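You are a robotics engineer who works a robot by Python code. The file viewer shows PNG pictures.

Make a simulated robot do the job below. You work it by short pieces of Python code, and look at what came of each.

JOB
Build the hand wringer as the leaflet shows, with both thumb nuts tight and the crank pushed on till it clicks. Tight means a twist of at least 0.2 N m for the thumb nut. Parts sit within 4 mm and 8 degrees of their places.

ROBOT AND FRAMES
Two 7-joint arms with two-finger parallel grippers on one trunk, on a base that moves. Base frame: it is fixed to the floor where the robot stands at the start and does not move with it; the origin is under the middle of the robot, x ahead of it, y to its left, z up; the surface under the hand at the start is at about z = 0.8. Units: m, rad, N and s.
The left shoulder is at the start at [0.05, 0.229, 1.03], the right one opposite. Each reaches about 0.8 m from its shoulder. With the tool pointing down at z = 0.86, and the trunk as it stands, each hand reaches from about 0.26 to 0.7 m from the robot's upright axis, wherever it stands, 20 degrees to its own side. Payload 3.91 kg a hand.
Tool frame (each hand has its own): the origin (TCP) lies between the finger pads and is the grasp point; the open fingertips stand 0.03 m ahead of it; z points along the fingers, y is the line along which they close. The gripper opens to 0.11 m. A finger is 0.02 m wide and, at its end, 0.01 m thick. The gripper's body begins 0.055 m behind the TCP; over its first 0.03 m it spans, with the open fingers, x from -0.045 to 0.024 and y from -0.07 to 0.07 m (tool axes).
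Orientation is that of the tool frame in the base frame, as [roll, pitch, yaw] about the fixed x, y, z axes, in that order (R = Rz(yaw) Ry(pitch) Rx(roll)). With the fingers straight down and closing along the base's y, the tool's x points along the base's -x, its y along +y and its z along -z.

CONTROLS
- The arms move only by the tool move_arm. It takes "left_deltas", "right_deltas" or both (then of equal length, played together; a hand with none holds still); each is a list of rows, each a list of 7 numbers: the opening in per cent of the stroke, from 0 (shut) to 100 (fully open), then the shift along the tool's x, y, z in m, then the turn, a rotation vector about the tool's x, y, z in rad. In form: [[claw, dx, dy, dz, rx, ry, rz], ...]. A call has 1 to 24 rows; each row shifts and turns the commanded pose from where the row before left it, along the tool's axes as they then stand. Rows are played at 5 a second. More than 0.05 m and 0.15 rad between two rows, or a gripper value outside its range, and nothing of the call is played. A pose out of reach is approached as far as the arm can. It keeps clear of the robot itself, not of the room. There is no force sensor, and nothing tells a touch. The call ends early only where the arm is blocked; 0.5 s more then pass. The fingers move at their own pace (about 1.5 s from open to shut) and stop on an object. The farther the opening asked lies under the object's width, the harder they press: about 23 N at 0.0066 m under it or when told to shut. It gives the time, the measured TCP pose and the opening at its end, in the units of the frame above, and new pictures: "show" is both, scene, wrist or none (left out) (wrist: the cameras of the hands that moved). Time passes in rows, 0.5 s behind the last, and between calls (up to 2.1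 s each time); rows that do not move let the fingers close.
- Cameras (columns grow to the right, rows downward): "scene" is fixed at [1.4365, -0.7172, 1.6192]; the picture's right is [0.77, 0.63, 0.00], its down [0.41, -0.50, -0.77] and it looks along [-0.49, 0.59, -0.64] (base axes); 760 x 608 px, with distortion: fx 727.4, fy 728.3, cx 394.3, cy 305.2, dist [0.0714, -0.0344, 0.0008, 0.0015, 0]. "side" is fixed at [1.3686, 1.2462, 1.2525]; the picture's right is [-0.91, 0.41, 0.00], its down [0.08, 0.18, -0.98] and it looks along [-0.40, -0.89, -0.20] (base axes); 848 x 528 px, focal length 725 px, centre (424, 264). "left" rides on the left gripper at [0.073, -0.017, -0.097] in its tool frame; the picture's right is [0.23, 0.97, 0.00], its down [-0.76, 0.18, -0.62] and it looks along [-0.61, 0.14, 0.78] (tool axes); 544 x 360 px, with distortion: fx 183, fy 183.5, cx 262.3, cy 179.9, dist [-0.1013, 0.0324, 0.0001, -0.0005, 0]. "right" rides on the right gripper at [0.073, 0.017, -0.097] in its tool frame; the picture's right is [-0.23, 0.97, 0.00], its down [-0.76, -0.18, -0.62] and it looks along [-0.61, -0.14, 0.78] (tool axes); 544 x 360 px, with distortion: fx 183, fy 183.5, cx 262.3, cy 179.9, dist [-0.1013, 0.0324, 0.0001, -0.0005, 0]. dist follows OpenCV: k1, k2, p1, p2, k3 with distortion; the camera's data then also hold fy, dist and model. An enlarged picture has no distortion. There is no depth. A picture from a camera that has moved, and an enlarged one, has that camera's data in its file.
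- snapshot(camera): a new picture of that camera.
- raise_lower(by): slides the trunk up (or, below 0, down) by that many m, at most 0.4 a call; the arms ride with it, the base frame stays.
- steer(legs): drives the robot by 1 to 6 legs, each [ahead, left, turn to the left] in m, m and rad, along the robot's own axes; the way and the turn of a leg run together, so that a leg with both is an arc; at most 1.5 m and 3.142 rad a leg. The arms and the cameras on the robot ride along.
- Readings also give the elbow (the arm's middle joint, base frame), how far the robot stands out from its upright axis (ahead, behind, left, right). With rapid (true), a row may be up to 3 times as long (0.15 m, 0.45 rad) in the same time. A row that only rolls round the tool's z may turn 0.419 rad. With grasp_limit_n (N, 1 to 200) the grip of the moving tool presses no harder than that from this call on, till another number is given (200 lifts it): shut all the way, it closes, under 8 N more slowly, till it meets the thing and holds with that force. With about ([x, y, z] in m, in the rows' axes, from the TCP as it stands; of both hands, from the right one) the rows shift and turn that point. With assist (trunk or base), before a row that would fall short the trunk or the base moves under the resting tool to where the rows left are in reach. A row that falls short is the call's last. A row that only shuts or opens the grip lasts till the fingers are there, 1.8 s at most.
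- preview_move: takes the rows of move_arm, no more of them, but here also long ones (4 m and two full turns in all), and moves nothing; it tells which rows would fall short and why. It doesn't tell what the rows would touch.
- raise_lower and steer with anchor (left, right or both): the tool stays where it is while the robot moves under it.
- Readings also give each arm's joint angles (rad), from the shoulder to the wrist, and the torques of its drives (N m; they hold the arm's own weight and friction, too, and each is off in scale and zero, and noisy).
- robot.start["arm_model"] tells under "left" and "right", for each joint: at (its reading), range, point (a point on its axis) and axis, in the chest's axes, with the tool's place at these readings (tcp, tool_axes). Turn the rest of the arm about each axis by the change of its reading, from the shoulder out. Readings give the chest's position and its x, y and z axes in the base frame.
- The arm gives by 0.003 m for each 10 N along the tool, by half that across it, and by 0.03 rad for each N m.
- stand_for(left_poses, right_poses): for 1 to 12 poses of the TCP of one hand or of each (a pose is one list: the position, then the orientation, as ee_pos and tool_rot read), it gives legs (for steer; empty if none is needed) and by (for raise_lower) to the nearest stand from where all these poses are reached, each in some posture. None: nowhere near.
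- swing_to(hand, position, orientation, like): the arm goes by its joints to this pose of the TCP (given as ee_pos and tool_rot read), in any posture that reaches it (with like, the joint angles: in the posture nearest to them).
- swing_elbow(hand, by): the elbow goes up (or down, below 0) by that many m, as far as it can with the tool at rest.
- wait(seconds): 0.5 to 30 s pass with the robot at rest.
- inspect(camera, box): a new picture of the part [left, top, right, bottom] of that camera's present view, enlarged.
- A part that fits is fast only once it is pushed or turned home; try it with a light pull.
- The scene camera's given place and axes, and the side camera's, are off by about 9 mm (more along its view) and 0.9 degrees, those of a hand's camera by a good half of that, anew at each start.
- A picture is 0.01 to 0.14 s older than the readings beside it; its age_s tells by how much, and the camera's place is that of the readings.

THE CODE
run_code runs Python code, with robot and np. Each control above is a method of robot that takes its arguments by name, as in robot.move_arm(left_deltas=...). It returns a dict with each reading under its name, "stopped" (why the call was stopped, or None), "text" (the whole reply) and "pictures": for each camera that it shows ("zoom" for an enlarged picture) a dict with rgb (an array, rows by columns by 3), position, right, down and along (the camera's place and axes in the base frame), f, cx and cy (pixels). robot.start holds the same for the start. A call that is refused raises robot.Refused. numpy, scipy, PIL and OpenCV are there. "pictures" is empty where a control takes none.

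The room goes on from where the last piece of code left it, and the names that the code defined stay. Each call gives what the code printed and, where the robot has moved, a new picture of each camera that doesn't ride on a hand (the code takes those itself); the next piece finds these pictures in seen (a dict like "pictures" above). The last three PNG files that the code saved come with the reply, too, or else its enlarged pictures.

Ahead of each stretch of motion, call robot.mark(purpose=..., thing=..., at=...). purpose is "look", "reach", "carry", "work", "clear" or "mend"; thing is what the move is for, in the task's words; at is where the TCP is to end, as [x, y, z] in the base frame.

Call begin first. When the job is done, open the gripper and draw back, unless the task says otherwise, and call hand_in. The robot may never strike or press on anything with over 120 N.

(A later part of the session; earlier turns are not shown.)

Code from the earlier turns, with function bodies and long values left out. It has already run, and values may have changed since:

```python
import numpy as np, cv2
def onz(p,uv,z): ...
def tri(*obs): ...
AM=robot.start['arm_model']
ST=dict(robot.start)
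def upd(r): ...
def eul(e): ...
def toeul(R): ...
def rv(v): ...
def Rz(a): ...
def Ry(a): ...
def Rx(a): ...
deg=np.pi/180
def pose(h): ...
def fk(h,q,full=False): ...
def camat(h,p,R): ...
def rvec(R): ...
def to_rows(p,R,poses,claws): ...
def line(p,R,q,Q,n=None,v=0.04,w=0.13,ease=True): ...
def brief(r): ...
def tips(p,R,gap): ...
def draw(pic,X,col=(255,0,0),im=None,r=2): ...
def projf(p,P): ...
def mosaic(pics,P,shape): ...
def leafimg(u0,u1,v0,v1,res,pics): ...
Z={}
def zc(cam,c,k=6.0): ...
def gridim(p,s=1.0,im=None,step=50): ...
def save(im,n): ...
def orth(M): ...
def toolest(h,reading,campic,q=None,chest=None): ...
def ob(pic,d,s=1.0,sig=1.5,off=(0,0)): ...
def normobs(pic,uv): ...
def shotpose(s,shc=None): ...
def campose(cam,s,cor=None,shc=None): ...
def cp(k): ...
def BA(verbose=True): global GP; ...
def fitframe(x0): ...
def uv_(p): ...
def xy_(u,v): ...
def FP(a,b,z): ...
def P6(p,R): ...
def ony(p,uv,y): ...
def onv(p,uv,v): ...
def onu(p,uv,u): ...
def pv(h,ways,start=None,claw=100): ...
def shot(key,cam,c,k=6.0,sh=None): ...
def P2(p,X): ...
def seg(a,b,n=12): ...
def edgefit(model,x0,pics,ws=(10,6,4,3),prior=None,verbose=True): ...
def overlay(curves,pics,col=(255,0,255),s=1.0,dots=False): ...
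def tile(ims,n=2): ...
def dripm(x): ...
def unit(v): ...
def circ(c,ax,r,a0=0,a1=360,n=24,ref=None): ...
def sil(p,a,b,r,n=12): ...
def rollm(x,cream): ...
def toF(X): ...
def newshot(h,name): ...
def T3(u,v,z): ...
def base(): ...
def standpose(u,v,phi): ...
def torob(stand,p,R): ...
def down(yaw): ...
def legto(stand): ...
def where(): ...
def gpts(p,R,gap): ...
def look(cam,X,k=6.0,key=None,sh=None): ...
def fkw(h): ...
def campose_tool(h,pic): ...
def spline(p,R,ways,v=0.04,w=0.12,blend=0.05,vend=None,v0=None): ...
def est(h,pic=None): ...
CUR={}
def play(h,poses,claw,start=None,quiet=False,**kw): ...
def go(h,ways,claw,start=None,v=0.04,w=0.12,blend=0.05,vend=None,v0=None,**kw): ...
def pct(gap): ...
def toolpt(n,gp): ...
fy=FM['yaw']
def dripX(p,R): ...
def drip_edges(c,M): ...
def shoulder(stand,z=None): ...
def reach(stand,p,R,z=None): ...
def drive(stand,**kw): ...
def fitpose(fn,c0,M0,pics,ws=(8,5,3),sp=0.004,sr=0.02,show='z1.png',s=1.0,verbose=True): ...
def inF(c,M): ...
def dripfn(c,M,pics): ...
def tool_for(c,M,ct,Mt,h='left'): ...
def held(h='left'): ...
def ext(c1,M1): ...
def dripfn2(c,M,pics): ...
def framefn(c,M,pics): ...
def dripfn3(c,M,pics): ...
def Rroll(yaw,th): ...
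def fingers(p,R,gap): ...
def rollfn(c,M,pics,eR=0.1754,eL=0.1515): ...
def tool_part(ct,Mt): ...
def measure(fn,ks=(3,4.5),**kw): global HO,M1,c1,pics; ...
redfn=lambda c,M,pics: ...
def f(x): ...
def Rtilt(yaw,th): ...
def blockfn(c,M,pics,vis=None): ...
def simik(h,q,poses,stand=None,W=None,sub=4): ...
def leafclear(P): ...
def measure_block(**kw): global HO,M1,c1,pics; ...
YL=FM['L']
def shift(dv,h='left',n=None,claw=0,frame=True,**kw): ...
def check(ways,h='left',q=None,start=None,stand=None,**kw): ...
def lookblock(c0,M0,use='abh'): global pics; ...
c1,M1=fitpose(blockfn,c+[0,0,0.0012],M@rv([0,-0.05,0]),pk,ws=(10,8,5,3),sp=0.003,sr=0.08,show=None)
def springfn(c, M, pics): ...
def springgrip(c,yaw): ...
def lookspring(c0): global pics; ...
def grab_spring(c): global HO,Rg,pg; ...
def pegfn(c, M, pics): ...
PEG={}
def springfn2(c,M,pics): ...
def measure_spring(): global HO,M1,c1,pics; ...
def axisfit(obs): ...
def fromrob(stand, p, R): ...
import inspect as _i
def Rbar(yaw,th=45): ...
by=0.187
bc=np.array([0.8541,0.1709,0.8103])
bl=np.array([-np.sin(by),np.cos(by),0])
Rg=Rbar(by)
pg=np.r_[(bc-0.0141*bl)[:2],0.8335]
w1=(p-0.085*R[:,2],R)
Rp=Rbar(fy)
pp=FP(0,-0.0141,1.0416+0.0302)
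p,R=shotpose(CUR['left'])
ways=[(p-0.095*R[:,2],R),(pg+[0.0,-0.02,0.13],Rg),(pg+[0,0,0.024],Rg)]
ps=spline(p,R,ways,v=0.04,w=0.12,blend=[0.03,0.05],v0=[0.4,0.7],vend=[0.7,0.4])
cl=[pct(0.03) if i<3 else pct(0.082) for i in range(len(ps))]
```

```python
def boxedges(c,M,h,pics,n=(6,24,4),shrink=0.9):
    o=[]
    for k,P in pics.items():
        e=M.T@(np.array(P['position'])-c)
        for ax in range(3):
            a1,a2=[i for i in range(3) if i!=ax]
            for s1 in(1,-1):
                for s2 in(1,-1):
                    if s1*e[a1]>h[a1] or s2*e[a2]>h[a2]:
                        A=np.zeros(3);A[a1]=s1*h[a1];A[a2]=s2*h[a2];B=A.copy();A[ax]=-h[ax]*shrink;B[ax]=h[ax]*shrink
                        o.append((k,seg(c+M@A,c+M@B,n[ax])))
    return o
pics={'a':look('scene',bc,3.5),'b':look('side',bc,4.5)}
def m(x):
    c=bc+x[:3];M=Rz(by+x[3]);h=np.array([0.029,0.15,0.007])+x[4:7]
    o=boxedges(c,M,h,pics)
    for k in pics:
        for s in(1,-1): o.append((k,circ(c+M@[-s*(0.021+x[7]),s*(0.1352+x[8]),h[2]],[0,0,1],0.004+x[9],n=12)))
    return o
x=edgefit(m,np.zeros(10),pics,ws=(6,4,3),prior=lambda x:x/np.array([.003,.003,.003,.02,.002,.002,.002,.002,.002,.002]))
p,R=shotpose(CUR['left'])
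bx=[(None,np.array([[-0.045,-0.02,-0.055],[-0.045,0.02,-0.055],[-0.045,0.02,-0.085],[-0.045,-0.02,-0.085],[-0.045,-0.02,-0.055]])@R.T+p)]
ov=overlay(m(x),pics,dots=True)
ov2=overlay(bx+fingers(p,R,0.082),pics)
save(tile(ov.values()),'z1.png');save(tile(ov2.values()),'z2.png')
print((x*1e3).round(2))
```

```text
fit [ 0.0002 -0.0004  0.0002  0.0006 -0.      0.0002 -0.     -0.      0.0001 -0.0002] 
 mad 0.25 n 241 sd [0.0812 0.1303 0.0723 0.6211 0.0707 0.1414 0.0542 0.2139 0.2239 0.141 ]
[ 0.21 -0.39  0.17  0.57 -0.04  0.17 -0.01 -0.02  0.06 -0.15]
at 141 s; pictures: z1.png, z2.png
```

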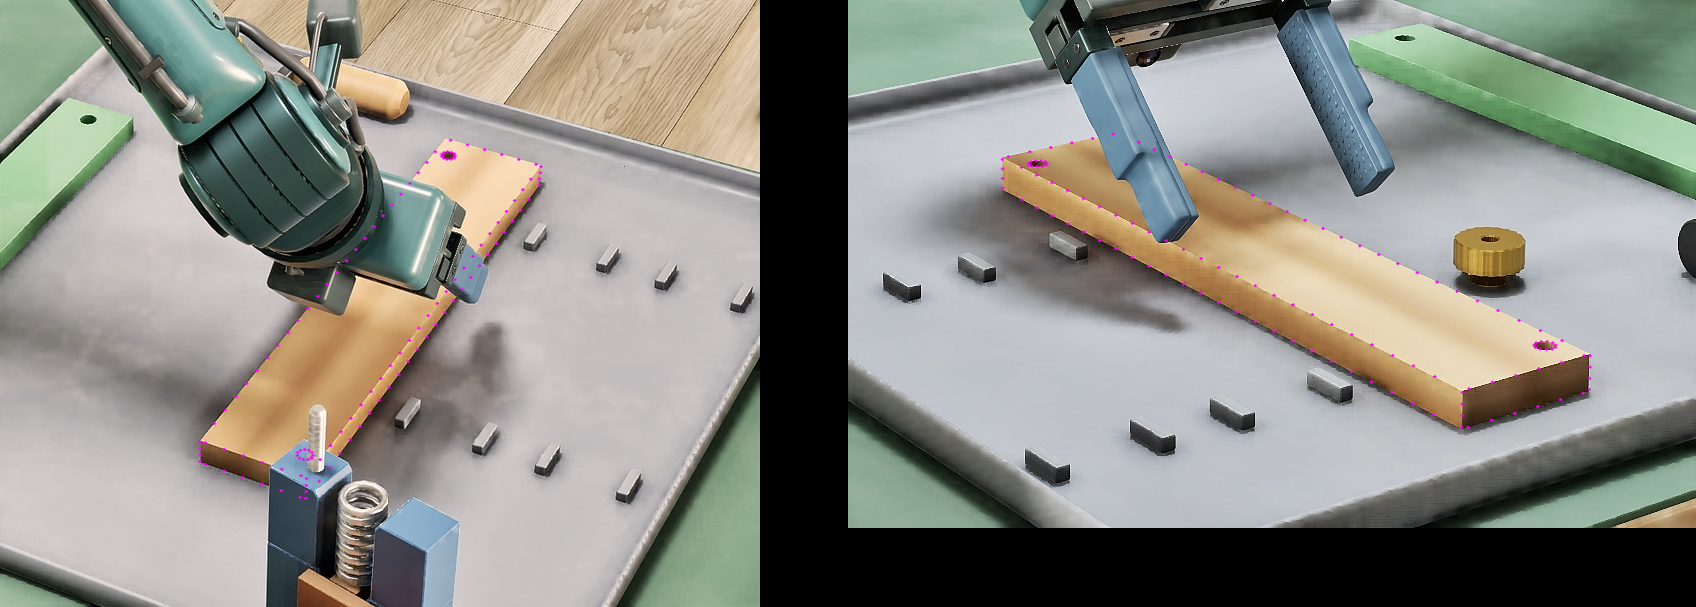

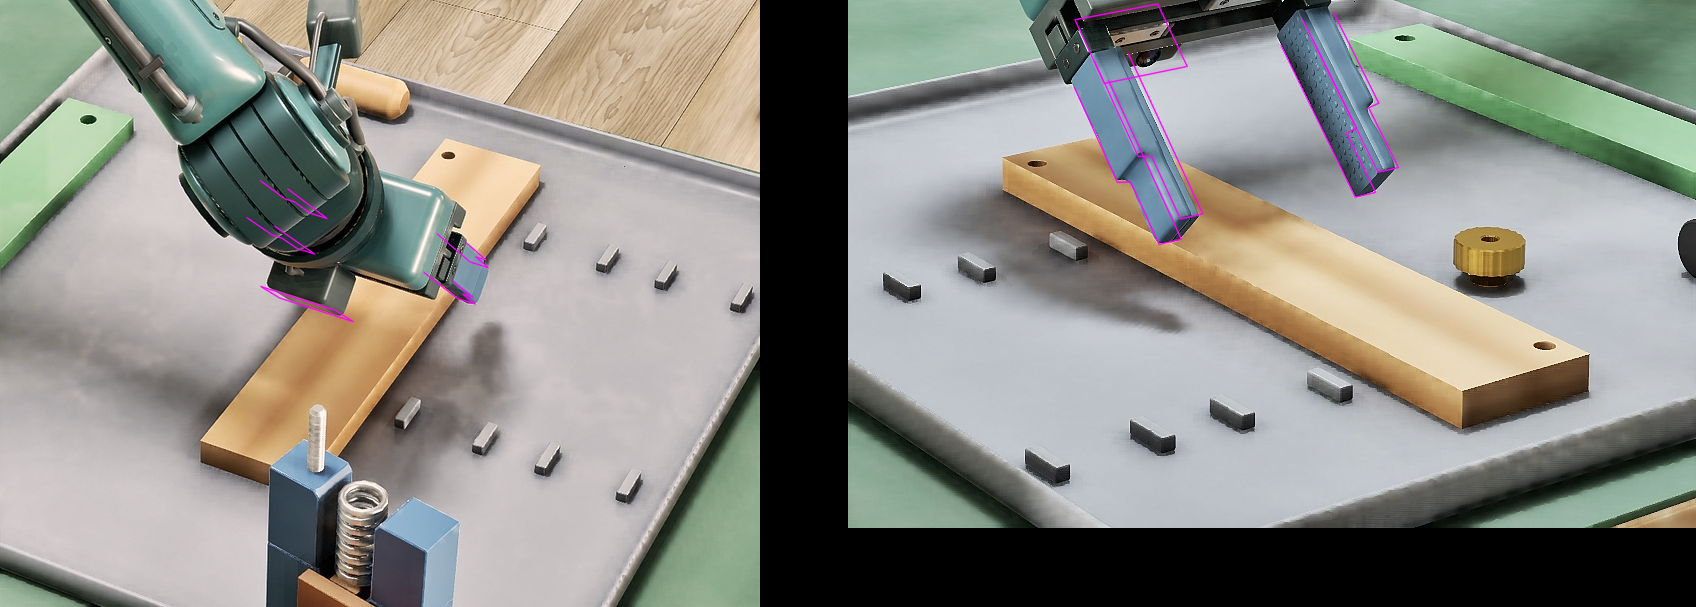

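```python
bc=bc+x[:3];by=by+x[3];bl=np.array([-np.sin(by),np.cos(by),0]);Rg=Rbar(by);pg=np.r_[(bc-0.0141*bl)[:2],0.8338]
p,R=shotpose(CUR['left'])
robot.mark(purpose='reach',thing='top bar',at=list(map(float,pg.round(3))))
ps=[(p+(pg-p)*t,Rg) for t in (0.35,0.7,0.9,1.0)]
r=play('left',ps,[pct(0.08),pct(0.076),pct(0.072),pct(0.07)])
p,R=shotpose(CUR['left'])
pics={'a':look('scene',bc,6),'b':look('side',bc+[0,0,0.01],8)}
save(tile(overlay(fingers(p,R,0.07),pics).values()),'z1.png')
```

```text
t 142.4 rows 4 p [0.8555 0.1566 0.8321] err mm [-1.438  -0.039  -1.6738] rot err deg [-0.2671  0.0677 -0.1138] gap 0.0696 
 q [0.222, 1.564, -1.466, 0.895, 1.635, -0.983, -0.935] elb [0.6766, -0.033, 1.1798] tq [0.56, 16.05, 0.56, -3.75, -0.42, -0.46, 0.09]
at 142 s; pictures: scene, side, z1.png
```

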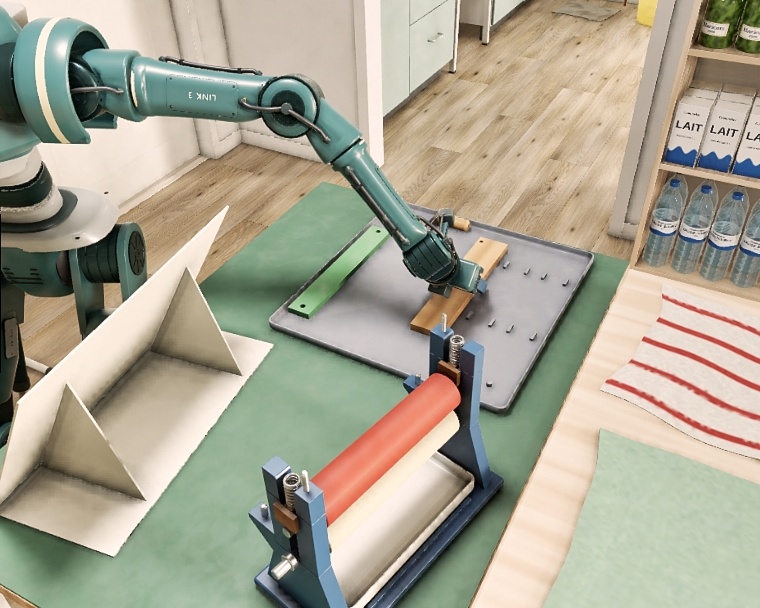

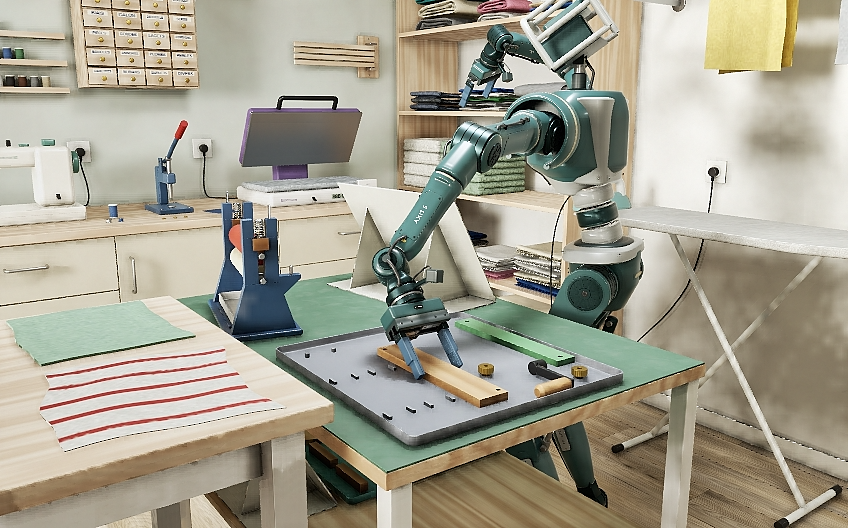

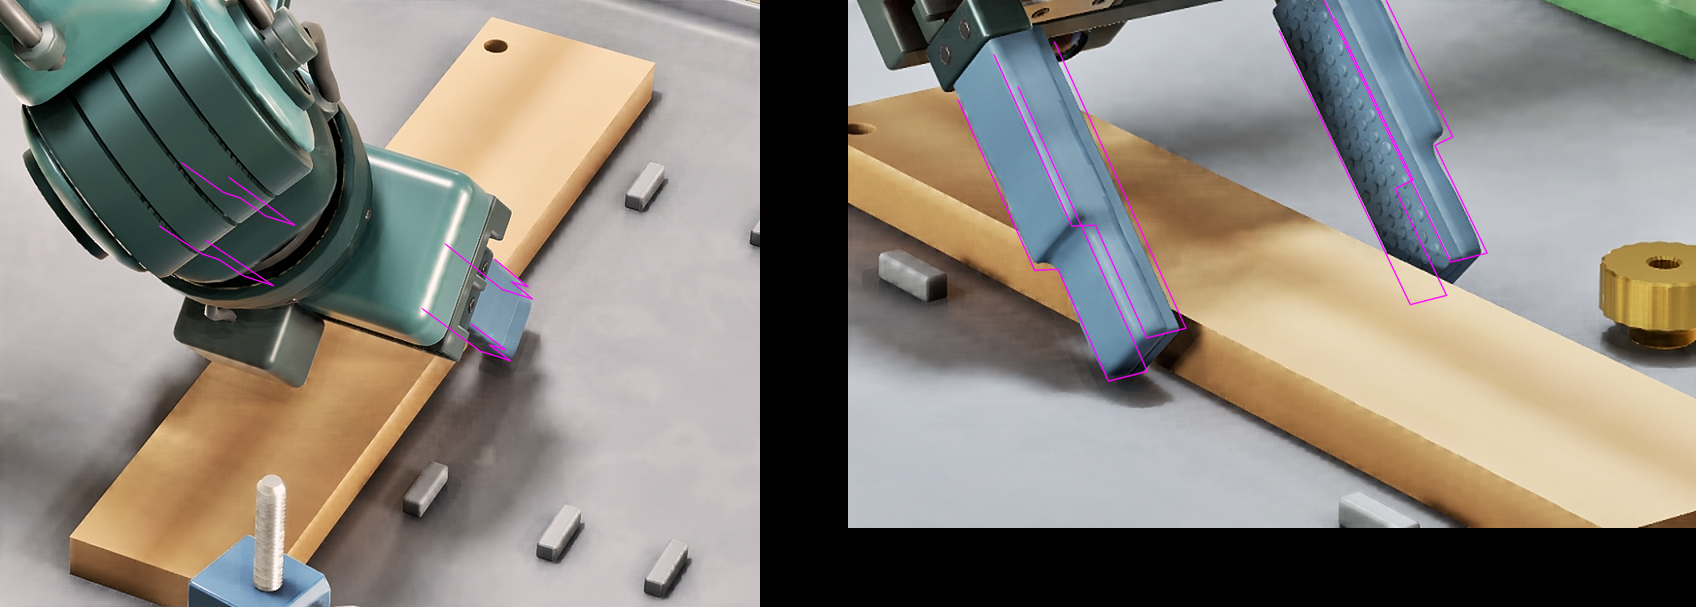

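```python
p,R=shotpose(CUR['left'])
r=play('left',[(p+[0.0006,0,0.0006],R)],0)
p,R=shotpose(CUR['left']);HO=(R.T@(bc-p),R.T@Rz(by));print(HO[0])
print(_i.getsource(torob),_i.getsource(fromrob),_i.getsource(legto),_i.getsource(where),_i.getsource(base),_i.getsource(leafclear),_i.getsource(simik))
```

```text
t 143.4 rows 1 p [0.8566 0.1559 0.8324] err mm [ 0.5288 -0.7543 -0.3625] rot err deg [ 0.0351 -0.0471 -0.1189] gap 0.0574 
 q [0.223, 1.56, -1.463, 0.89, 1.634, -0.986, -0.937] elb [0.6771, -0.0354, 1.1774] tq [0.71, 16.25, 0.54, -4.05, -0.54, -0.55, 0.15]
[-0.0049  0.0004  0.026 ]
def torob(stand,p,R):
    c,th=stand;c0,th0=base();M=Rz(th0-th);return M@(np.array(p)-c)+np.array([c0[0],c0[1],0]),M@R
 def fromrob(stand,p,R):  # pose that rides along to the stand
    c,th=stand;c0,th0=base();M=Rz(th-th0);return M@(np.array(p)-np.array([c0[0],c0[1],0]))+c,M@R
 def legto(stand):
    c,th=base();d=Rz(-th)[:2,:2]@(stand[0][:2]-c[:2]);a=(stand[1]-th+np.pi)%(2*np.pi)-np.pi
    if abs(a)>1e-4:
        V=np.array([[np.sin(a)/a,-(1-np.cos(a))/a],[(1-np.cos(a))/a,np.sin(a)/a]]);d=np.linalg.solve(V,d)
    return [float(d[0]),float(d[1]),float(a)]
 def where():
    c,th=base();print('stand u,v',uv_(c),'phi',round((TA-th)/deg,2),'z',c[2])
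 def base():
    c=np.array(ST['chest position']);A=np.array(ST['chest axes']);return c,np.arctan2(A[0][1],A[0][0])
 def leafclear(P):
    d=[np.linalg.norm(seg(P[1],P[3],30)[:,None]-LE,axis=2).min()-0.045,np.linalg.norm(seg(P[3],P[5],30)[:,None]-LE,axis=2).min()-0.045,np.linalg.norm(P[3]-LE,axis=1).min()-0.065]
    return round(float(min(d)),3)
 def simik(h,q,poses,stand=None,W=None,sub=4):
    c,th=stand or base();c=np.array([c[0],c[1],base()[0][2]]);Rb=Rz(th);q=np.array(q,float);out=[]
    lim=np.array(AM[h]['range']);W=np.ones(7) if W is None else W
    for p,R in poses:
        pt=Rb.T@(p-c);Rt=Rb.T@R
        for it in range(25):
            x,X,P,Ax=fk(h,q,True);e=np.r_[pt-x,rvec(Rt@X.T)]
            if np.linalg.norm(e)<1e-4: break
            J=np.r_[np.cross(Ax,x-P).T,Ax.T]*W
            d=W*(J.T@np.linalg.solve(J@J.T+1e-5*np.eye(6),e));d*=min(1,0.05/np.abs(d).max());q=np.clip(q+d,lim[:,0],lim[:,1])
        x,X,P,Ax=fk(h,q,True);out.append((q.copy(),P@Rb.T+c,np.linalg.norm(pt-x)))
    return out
at 143 s; pictures: scene, side
```

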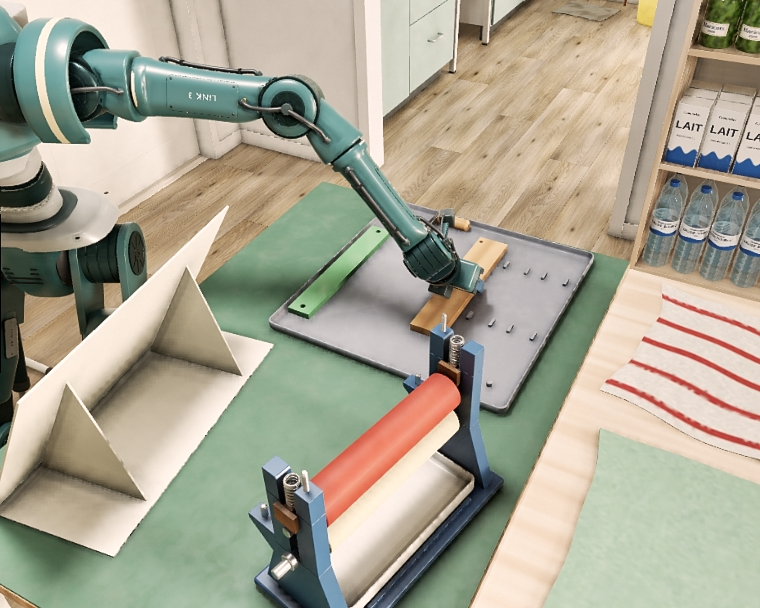

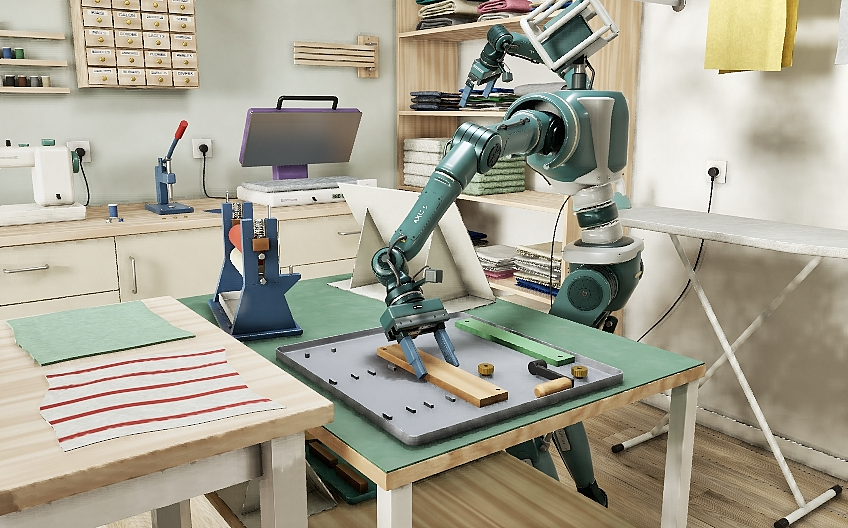

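```python
S_bar=standpose(-0.289,-0.89,72)
pt,Rt=tool_part(FP(0,0,1.0688+0.007+0.035),Rz(fy))
pr,Rr=torob(S_bar,pt,Rt);print(pt,pr,uv_(pr))
p,R=shotpose(CUR['left'])
ways=[(p+[0,0,0.10],R),(pr,Rr)]
o=check(ways,blend=0.06)
qe=o[-1][0]
o2=check([tool_part(FP(0,0,1.0416+0.007),Rz(fy))],q=qe,start=(pt,Rt),stand=S_bar)
# clearance of the bar from the frame's left stud on the way
for a,b in spline(p,R,ways,blend=0.06):
    c=a+b@HO[0];M=b@HO[1];e=c+M@[0.029,-0.15,-0.007];print(e.round(3),end=' ')
print(pv('left',ways,claw=0))
```

```text
[ 1.075  -0.3246  1.1327] [0.9707 0.0817 1.1327] [ 0.5403 -0.3385]
leaf clear 0.12 ik err 0.0 limit margin [1.   0.66 1.11 0.66 1.24 0.41 1.55] end q [-0.15  1.86 -0.32  0.7   1.34 -1.59 -1.45] elbow [ 0.681 -0.061  1.278]
leaf clear 0.122 ik err 0.0 limit margin [0.98 0.72 2.22 0.67 1.52 0.42 1.57] end q [-0.18  1.77 -0.34  0.74  1.32 -1.53 -1.35] elbow [ 0.775 -0.43   1.251]
[0.911 0.029 0.822] [0.911 0.028 0.86 ] [0.916 0.025 0.897] [0.926 0.016 0.932] [0.941 0.005 0.964] [ 0.957 -0.008  0.995] [ 0.972 -0.02   1.026] [ 0.988 -0.032  1.057] [ 1.003 -0.044  1.088] [ 1.011 -0.051  1.104] every row is in reach
at 143 s; pictures: scene, side
```

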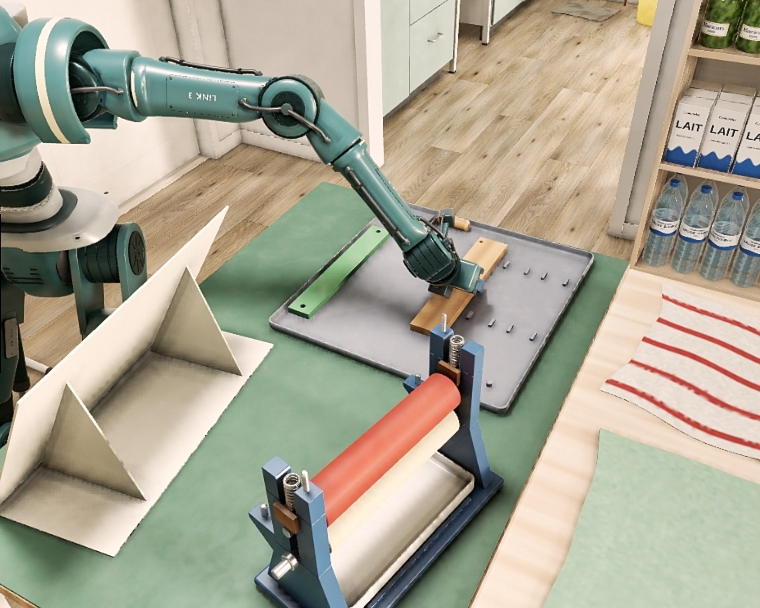

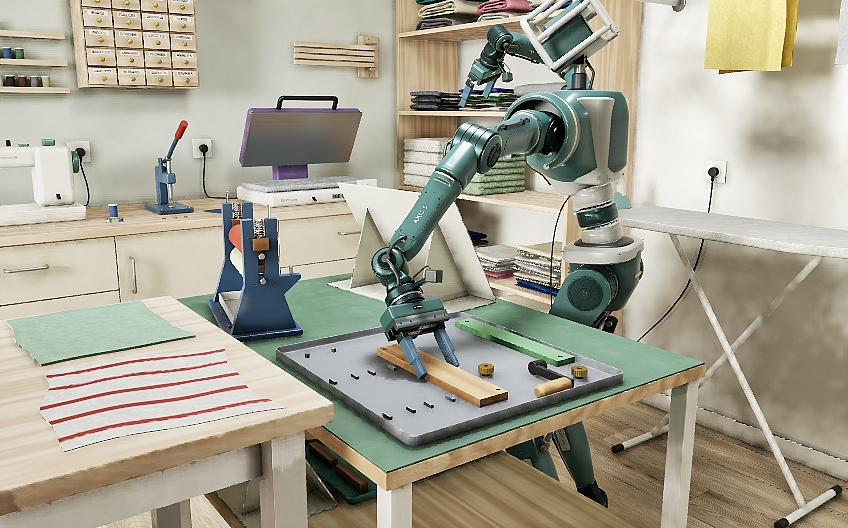

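```python
def barfn(c,M,pics):
    o=boxedges(c,M,np.array([0.029,0.1501,0.007]),pics)
    for k,P in pics.items():
        if (M.T@(P['position']-c))[2]>0.02:
            for s in(1,-1): o.append((k,circ(c+M@[-s*0.021,s*0.1352,0.007],M[:,2],0.0039,n=10)))
    return o
robot.mark(purpose='carry',thing='top bar',at=[1.075,-0.3246,1.07])
r=go('left',ways,0,v=0.035,w=0.1,blend=0.06,v0=[0.25,0.5,0.75],vend=[0.7,0.4])
measure(barfn,ks=(2.2,3.5),ws=(14,8,5,3),sr=0.05)
print('tool-rel rot',rvec(HO[1].T@(Rg.T@Rz(by)))/deg)
```

```text
t 146.4 rows 13 p [0.972  0.0808 1.1326] err mm [ 1.2155 -0.951  -0.0869] rot err deg [-0.0325  0.0487  0.4486] gap 0.0574 
 q [-0.19, 1.868, -0.318, 0.688, 1.377, -1.587, -1.445] elb [0.6823, -0.0656, 1.2775] tq [4.45, 17.37, 2.09, -3.31, -0.9, -0.1, 0.11]
fit [-0.001  -0.0012  0.0001 -0.0017  0.0018  0.0007] 
 mad 0.26 n 241 sd [0.1063 0.2109 0.0654 0.5804 2.3276 0.8426]
in frame mm [-115.3  401.5 1110.8] rot deg [-0.13  0.15  6.54]
in tool [-0.0056 -0.0007  0.0251]
tool-rel rot [-0.1265 -0.0386 -0.271 ]
at 146 s; pictures: scene, side, z1.png
```

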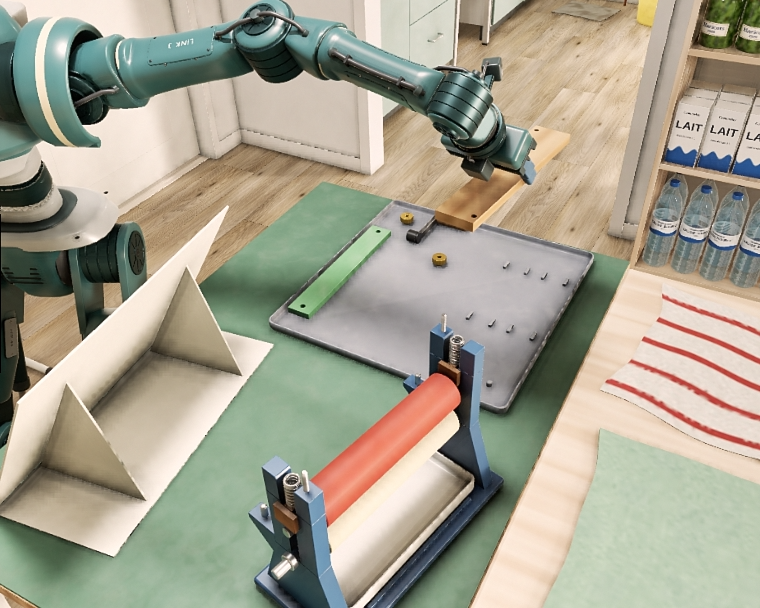

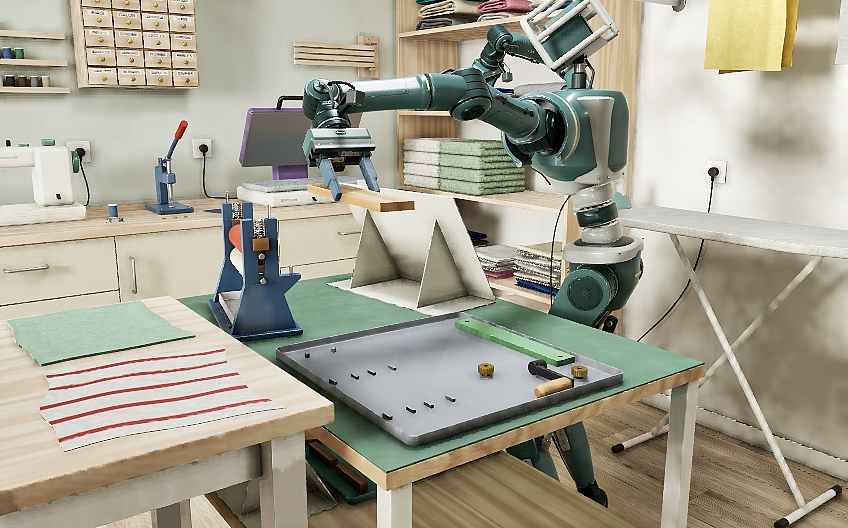

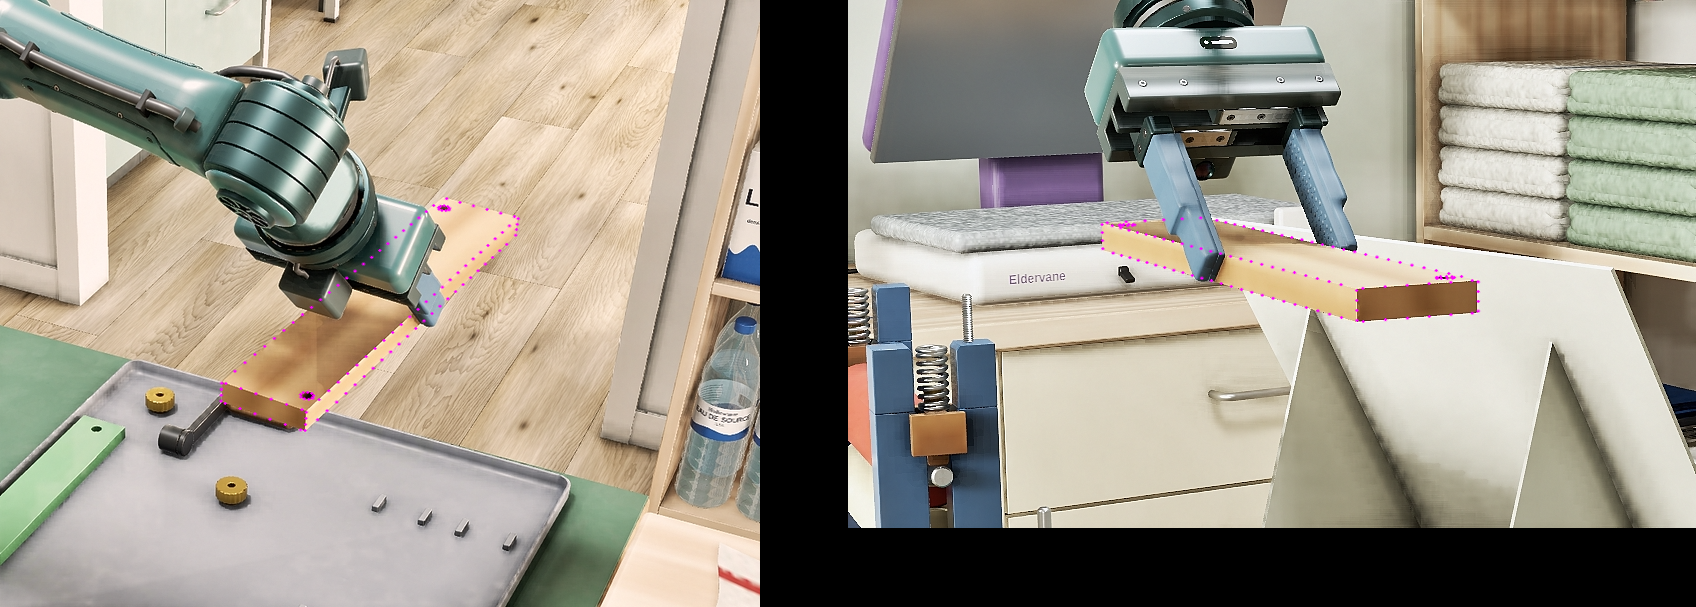

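```python
r=drive(S_bar)
measure(barfn,ks=(1.9,4),ws=(14,8,5,3),sr=0.03)
print(ST['left_joint angles'])
```

```text
steer: None dt 2.5
stand u,v [-0.2892 -0.8927] phi 71.94 z 1.2015
fit [ 0.0007  0.      0.0002  0.0018  0.0018 -0.0001] 
 mad 0.25 n 225 sd [0.1252 0.1466 0.12   0.8713 2.8591 0.8748]
in frame mm [  -0.8   -3.4 1111.6] rot deg [-0.04  0.13  0.51]
in tool [-0.0055 -0.0001  0.025 ]
[-0.178, 1.868, -0.328, 0.691, 1.375, -1.587, -1.443]
at 149 s; pictures: scene, side, z1.png
```

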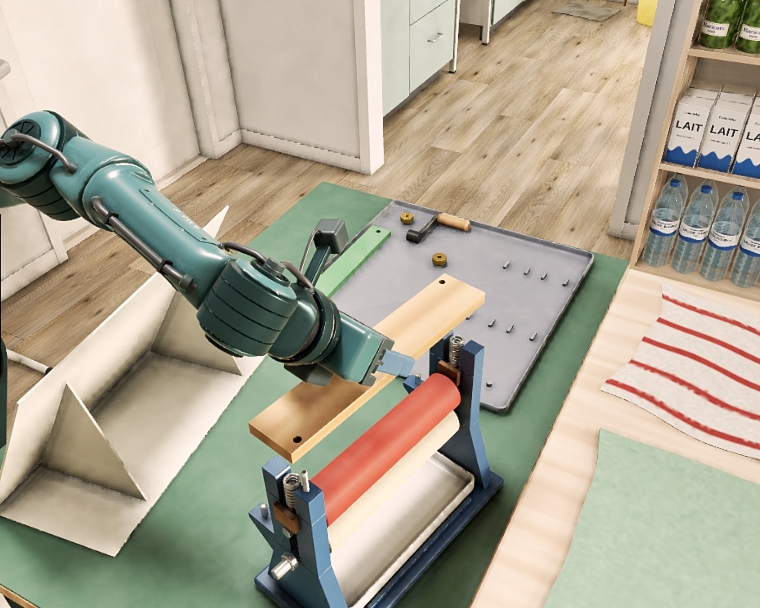

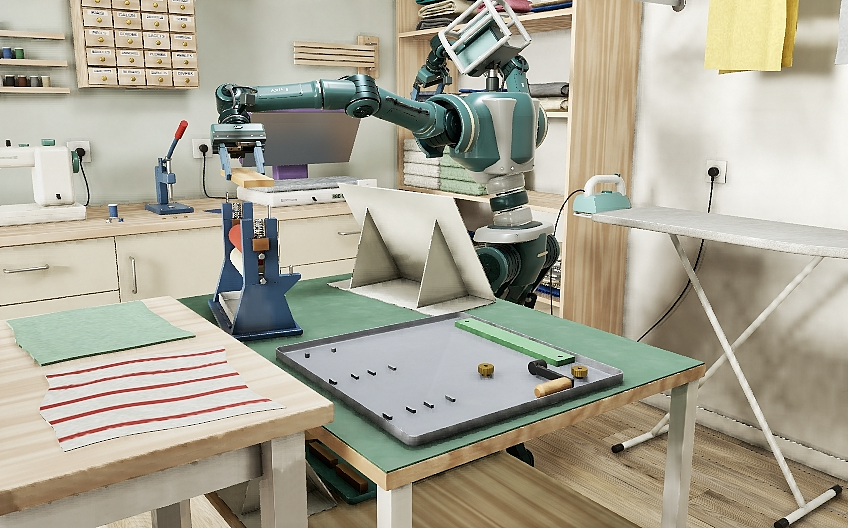

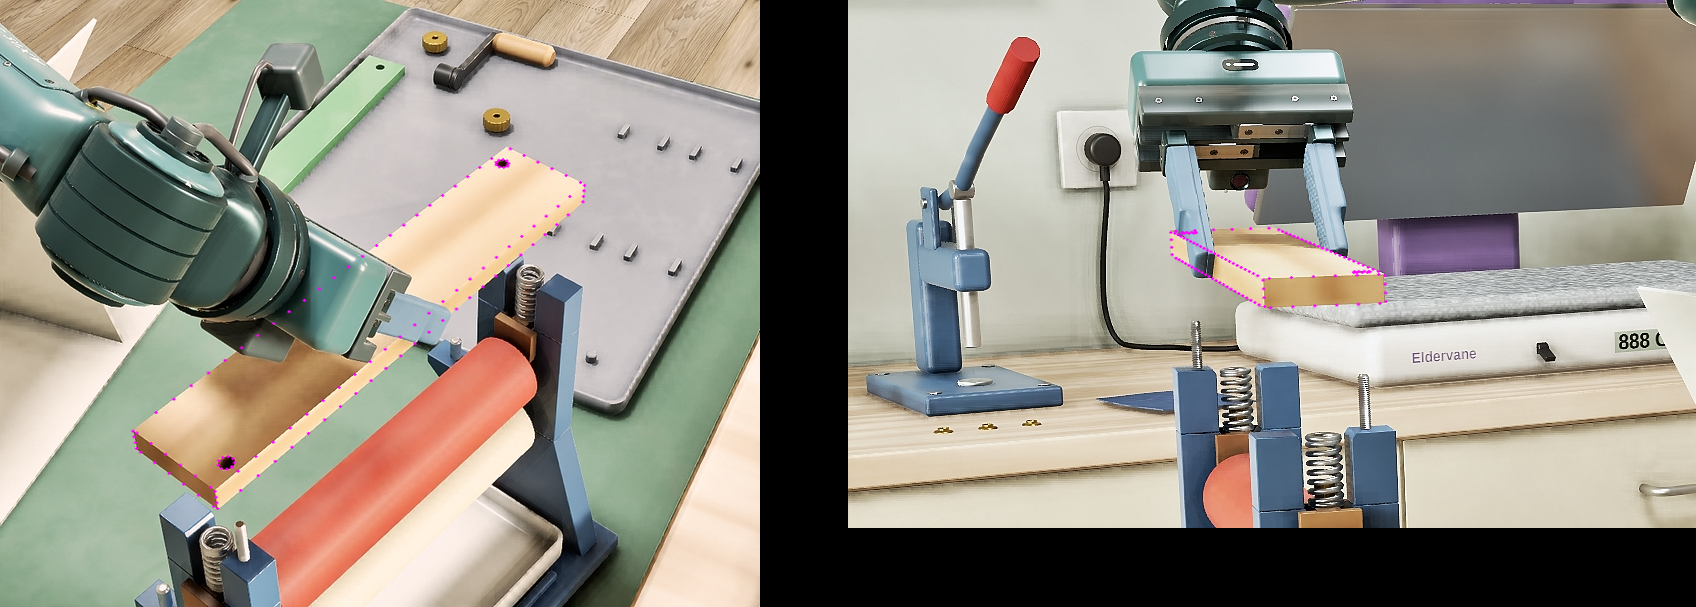

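```python
def aim(ct,Mt,ts=(0.3,0.65,0.9,1.0),h='left',claw=0,lat=None,**kw):
    p,R=shotpose(CUR[h]);pt,Rt=tool_part(ct,Mt);d=pt-p;w=rvec(Rt@R.T)
    lat=lat or [min(1,t*1.5) for t in ts]
    return play(h,[(p+np.array([d[0]*l,d[1]*l,d[2]*t]),rv(w*l)@R) for t,l in zip(ts,lat)],claw,**kw)
r=aim(FP(0,0,1.0688+0.007+0.0045),Rz(fy))
def studfn(c,M,pics,sides=(1,-1)):
    o=[]
    for k,P in pics.items():
        for s in sides:
            for C in sil(P,c+M@[-s*0.021,s*YL,1.044],c+M@[-s*0.021,s*YL,1.066],0.003,10): o.append((k,C))
    return o
def measbar():
    global HO,c1,M1,pics
    c,M=held();pics={'a':look('scene',FP(0,-0.125,1.068),5.5),'a2':look('scene',FP(0,0.12,1.068),6),'b':look('side',FP(0,0,1.068),7.5)}
    c1,M1=fitpose(barfn,c,M,pics,ws=(12,7,4,3),sr=0.02,show=None);inF(c1,M1);p,R=shotpose(CUR['left']);HO=(R.T@(c1-p),R.T@M1);print('in tool',HO[0])
    for s in(1,-1): print('hole',s,((toF(c1+M1@[-s*0.021,s*0.1352,-0.007])-[-s*0.021,s*YL,1.0688])*1e3).round(2))
    ov=list(overlay(barfn(c1,M1,pics)+studfn(FP(0,0,0),Rz(fy),pics),pics,dots=True).values())
    save(tile(ov),'z1.png')
measbar()
```

```text
t 150.1 rows 4 p [ 1.0758 -0.3239  1.1011] err mm [ 0.4055 -0.4197 -0.8178] rot err deg [-0.1828  0.1054  0.0407] gap 0.0574 
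 q [-0.148, 1.82, -0.363, 0.723, 1.351, -1.548, -1.4] elb [0.7708, -0.4333, 1.266] tq [4.13, 17.18, 2.25, -3.16, -0.94, -0.15, 0.08]
fit [-0.0003 -0.0004  0.0007  0.0003 -0.0021  0.001 ] 
 mad 0.27 n 191 sd [0.0636 0.0708 0.0723 0.4782 1.5508 0.3992]
in frame mm [   0.    -0.9 1080.1] rot deg [-0.17 -0.02  0.1 ]
in tool [-0.0054 -0.0004  0.0242]
hole 1 [-0.18 -0.95  3.89]
hole -1 [ 0.28 -0.91  4.69]
at 150 s; pictures: scene, side, z1.png
```

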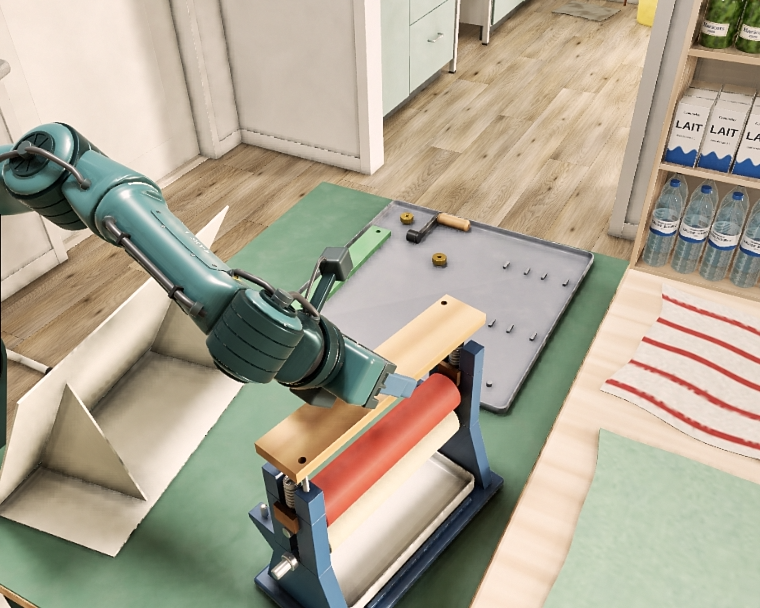

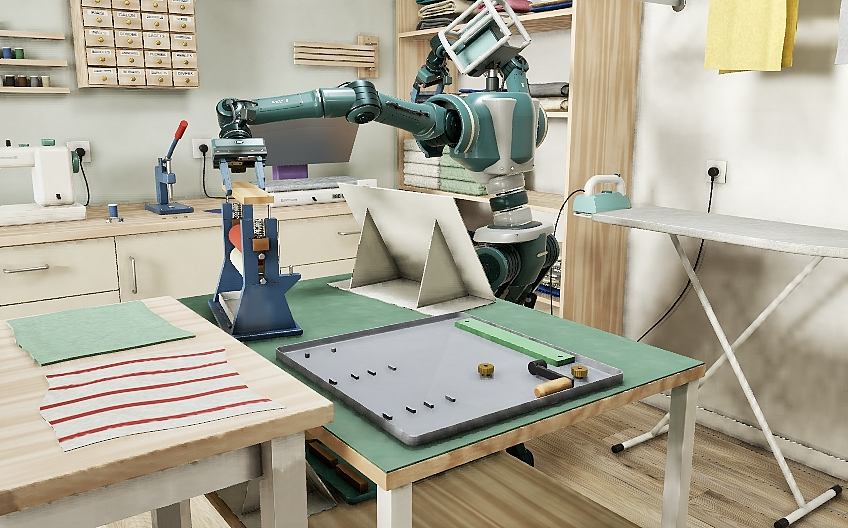

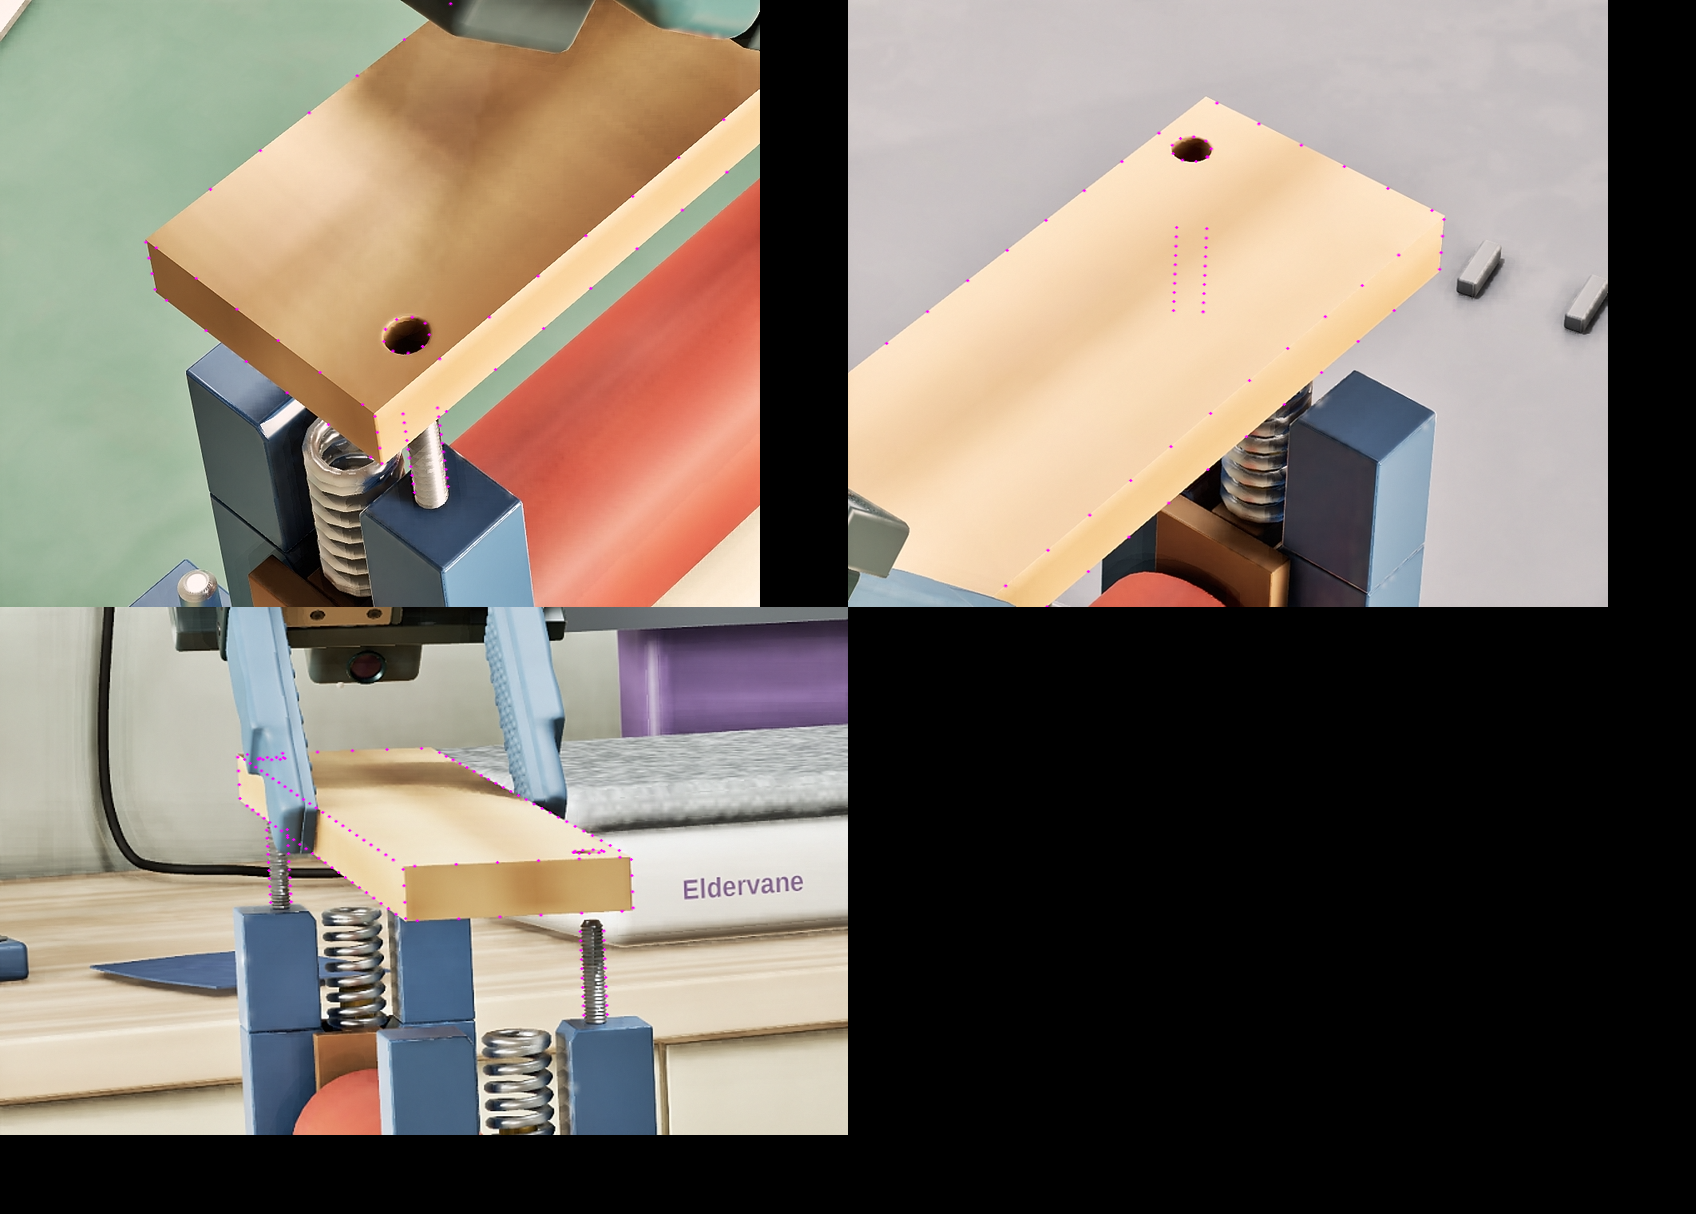

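```python
r=shift([[0,0.0007,-0.002],[0,0.0007,-0.005],[0,0.0007,-0.008]])
measbar()
```

```text
t 150.9 rows 3 p [ 1.0753 -0.3241  1.0934] err mm [-0.5435 -0.9     0.2835] rot err deg [-0.0311  0.0473 -0.0309] gap 0.0574 
 q [-0.157, 1.806, -0.358, 0.723, 1.346, -1.539, -1.393] elb [0.7732, -0.4342, 1.2645] tq [3.47, 17.13, 2.88, -3.38, -0.92, -0.2, 0.1]
fit [ 0.0008  0.0006  0.0003  0.0003 -0.0001  0.0002] 
 mad 0.25 n 192 sd [0.058  0.0653 0.0653 0.4328 1.5455 0.3725]
in frame mm [   0.3   -0.5 1072.7] rot deg [-0.18  0.02  0.08]
in tool [-0.0047  0.0003  0.0244]
hole 1 [ 0.07 -0.58 -3.51]
hole -1 [ 0.43 -0.56 -2.67]
at 151 s; pictures: scene, side, z1.png
```

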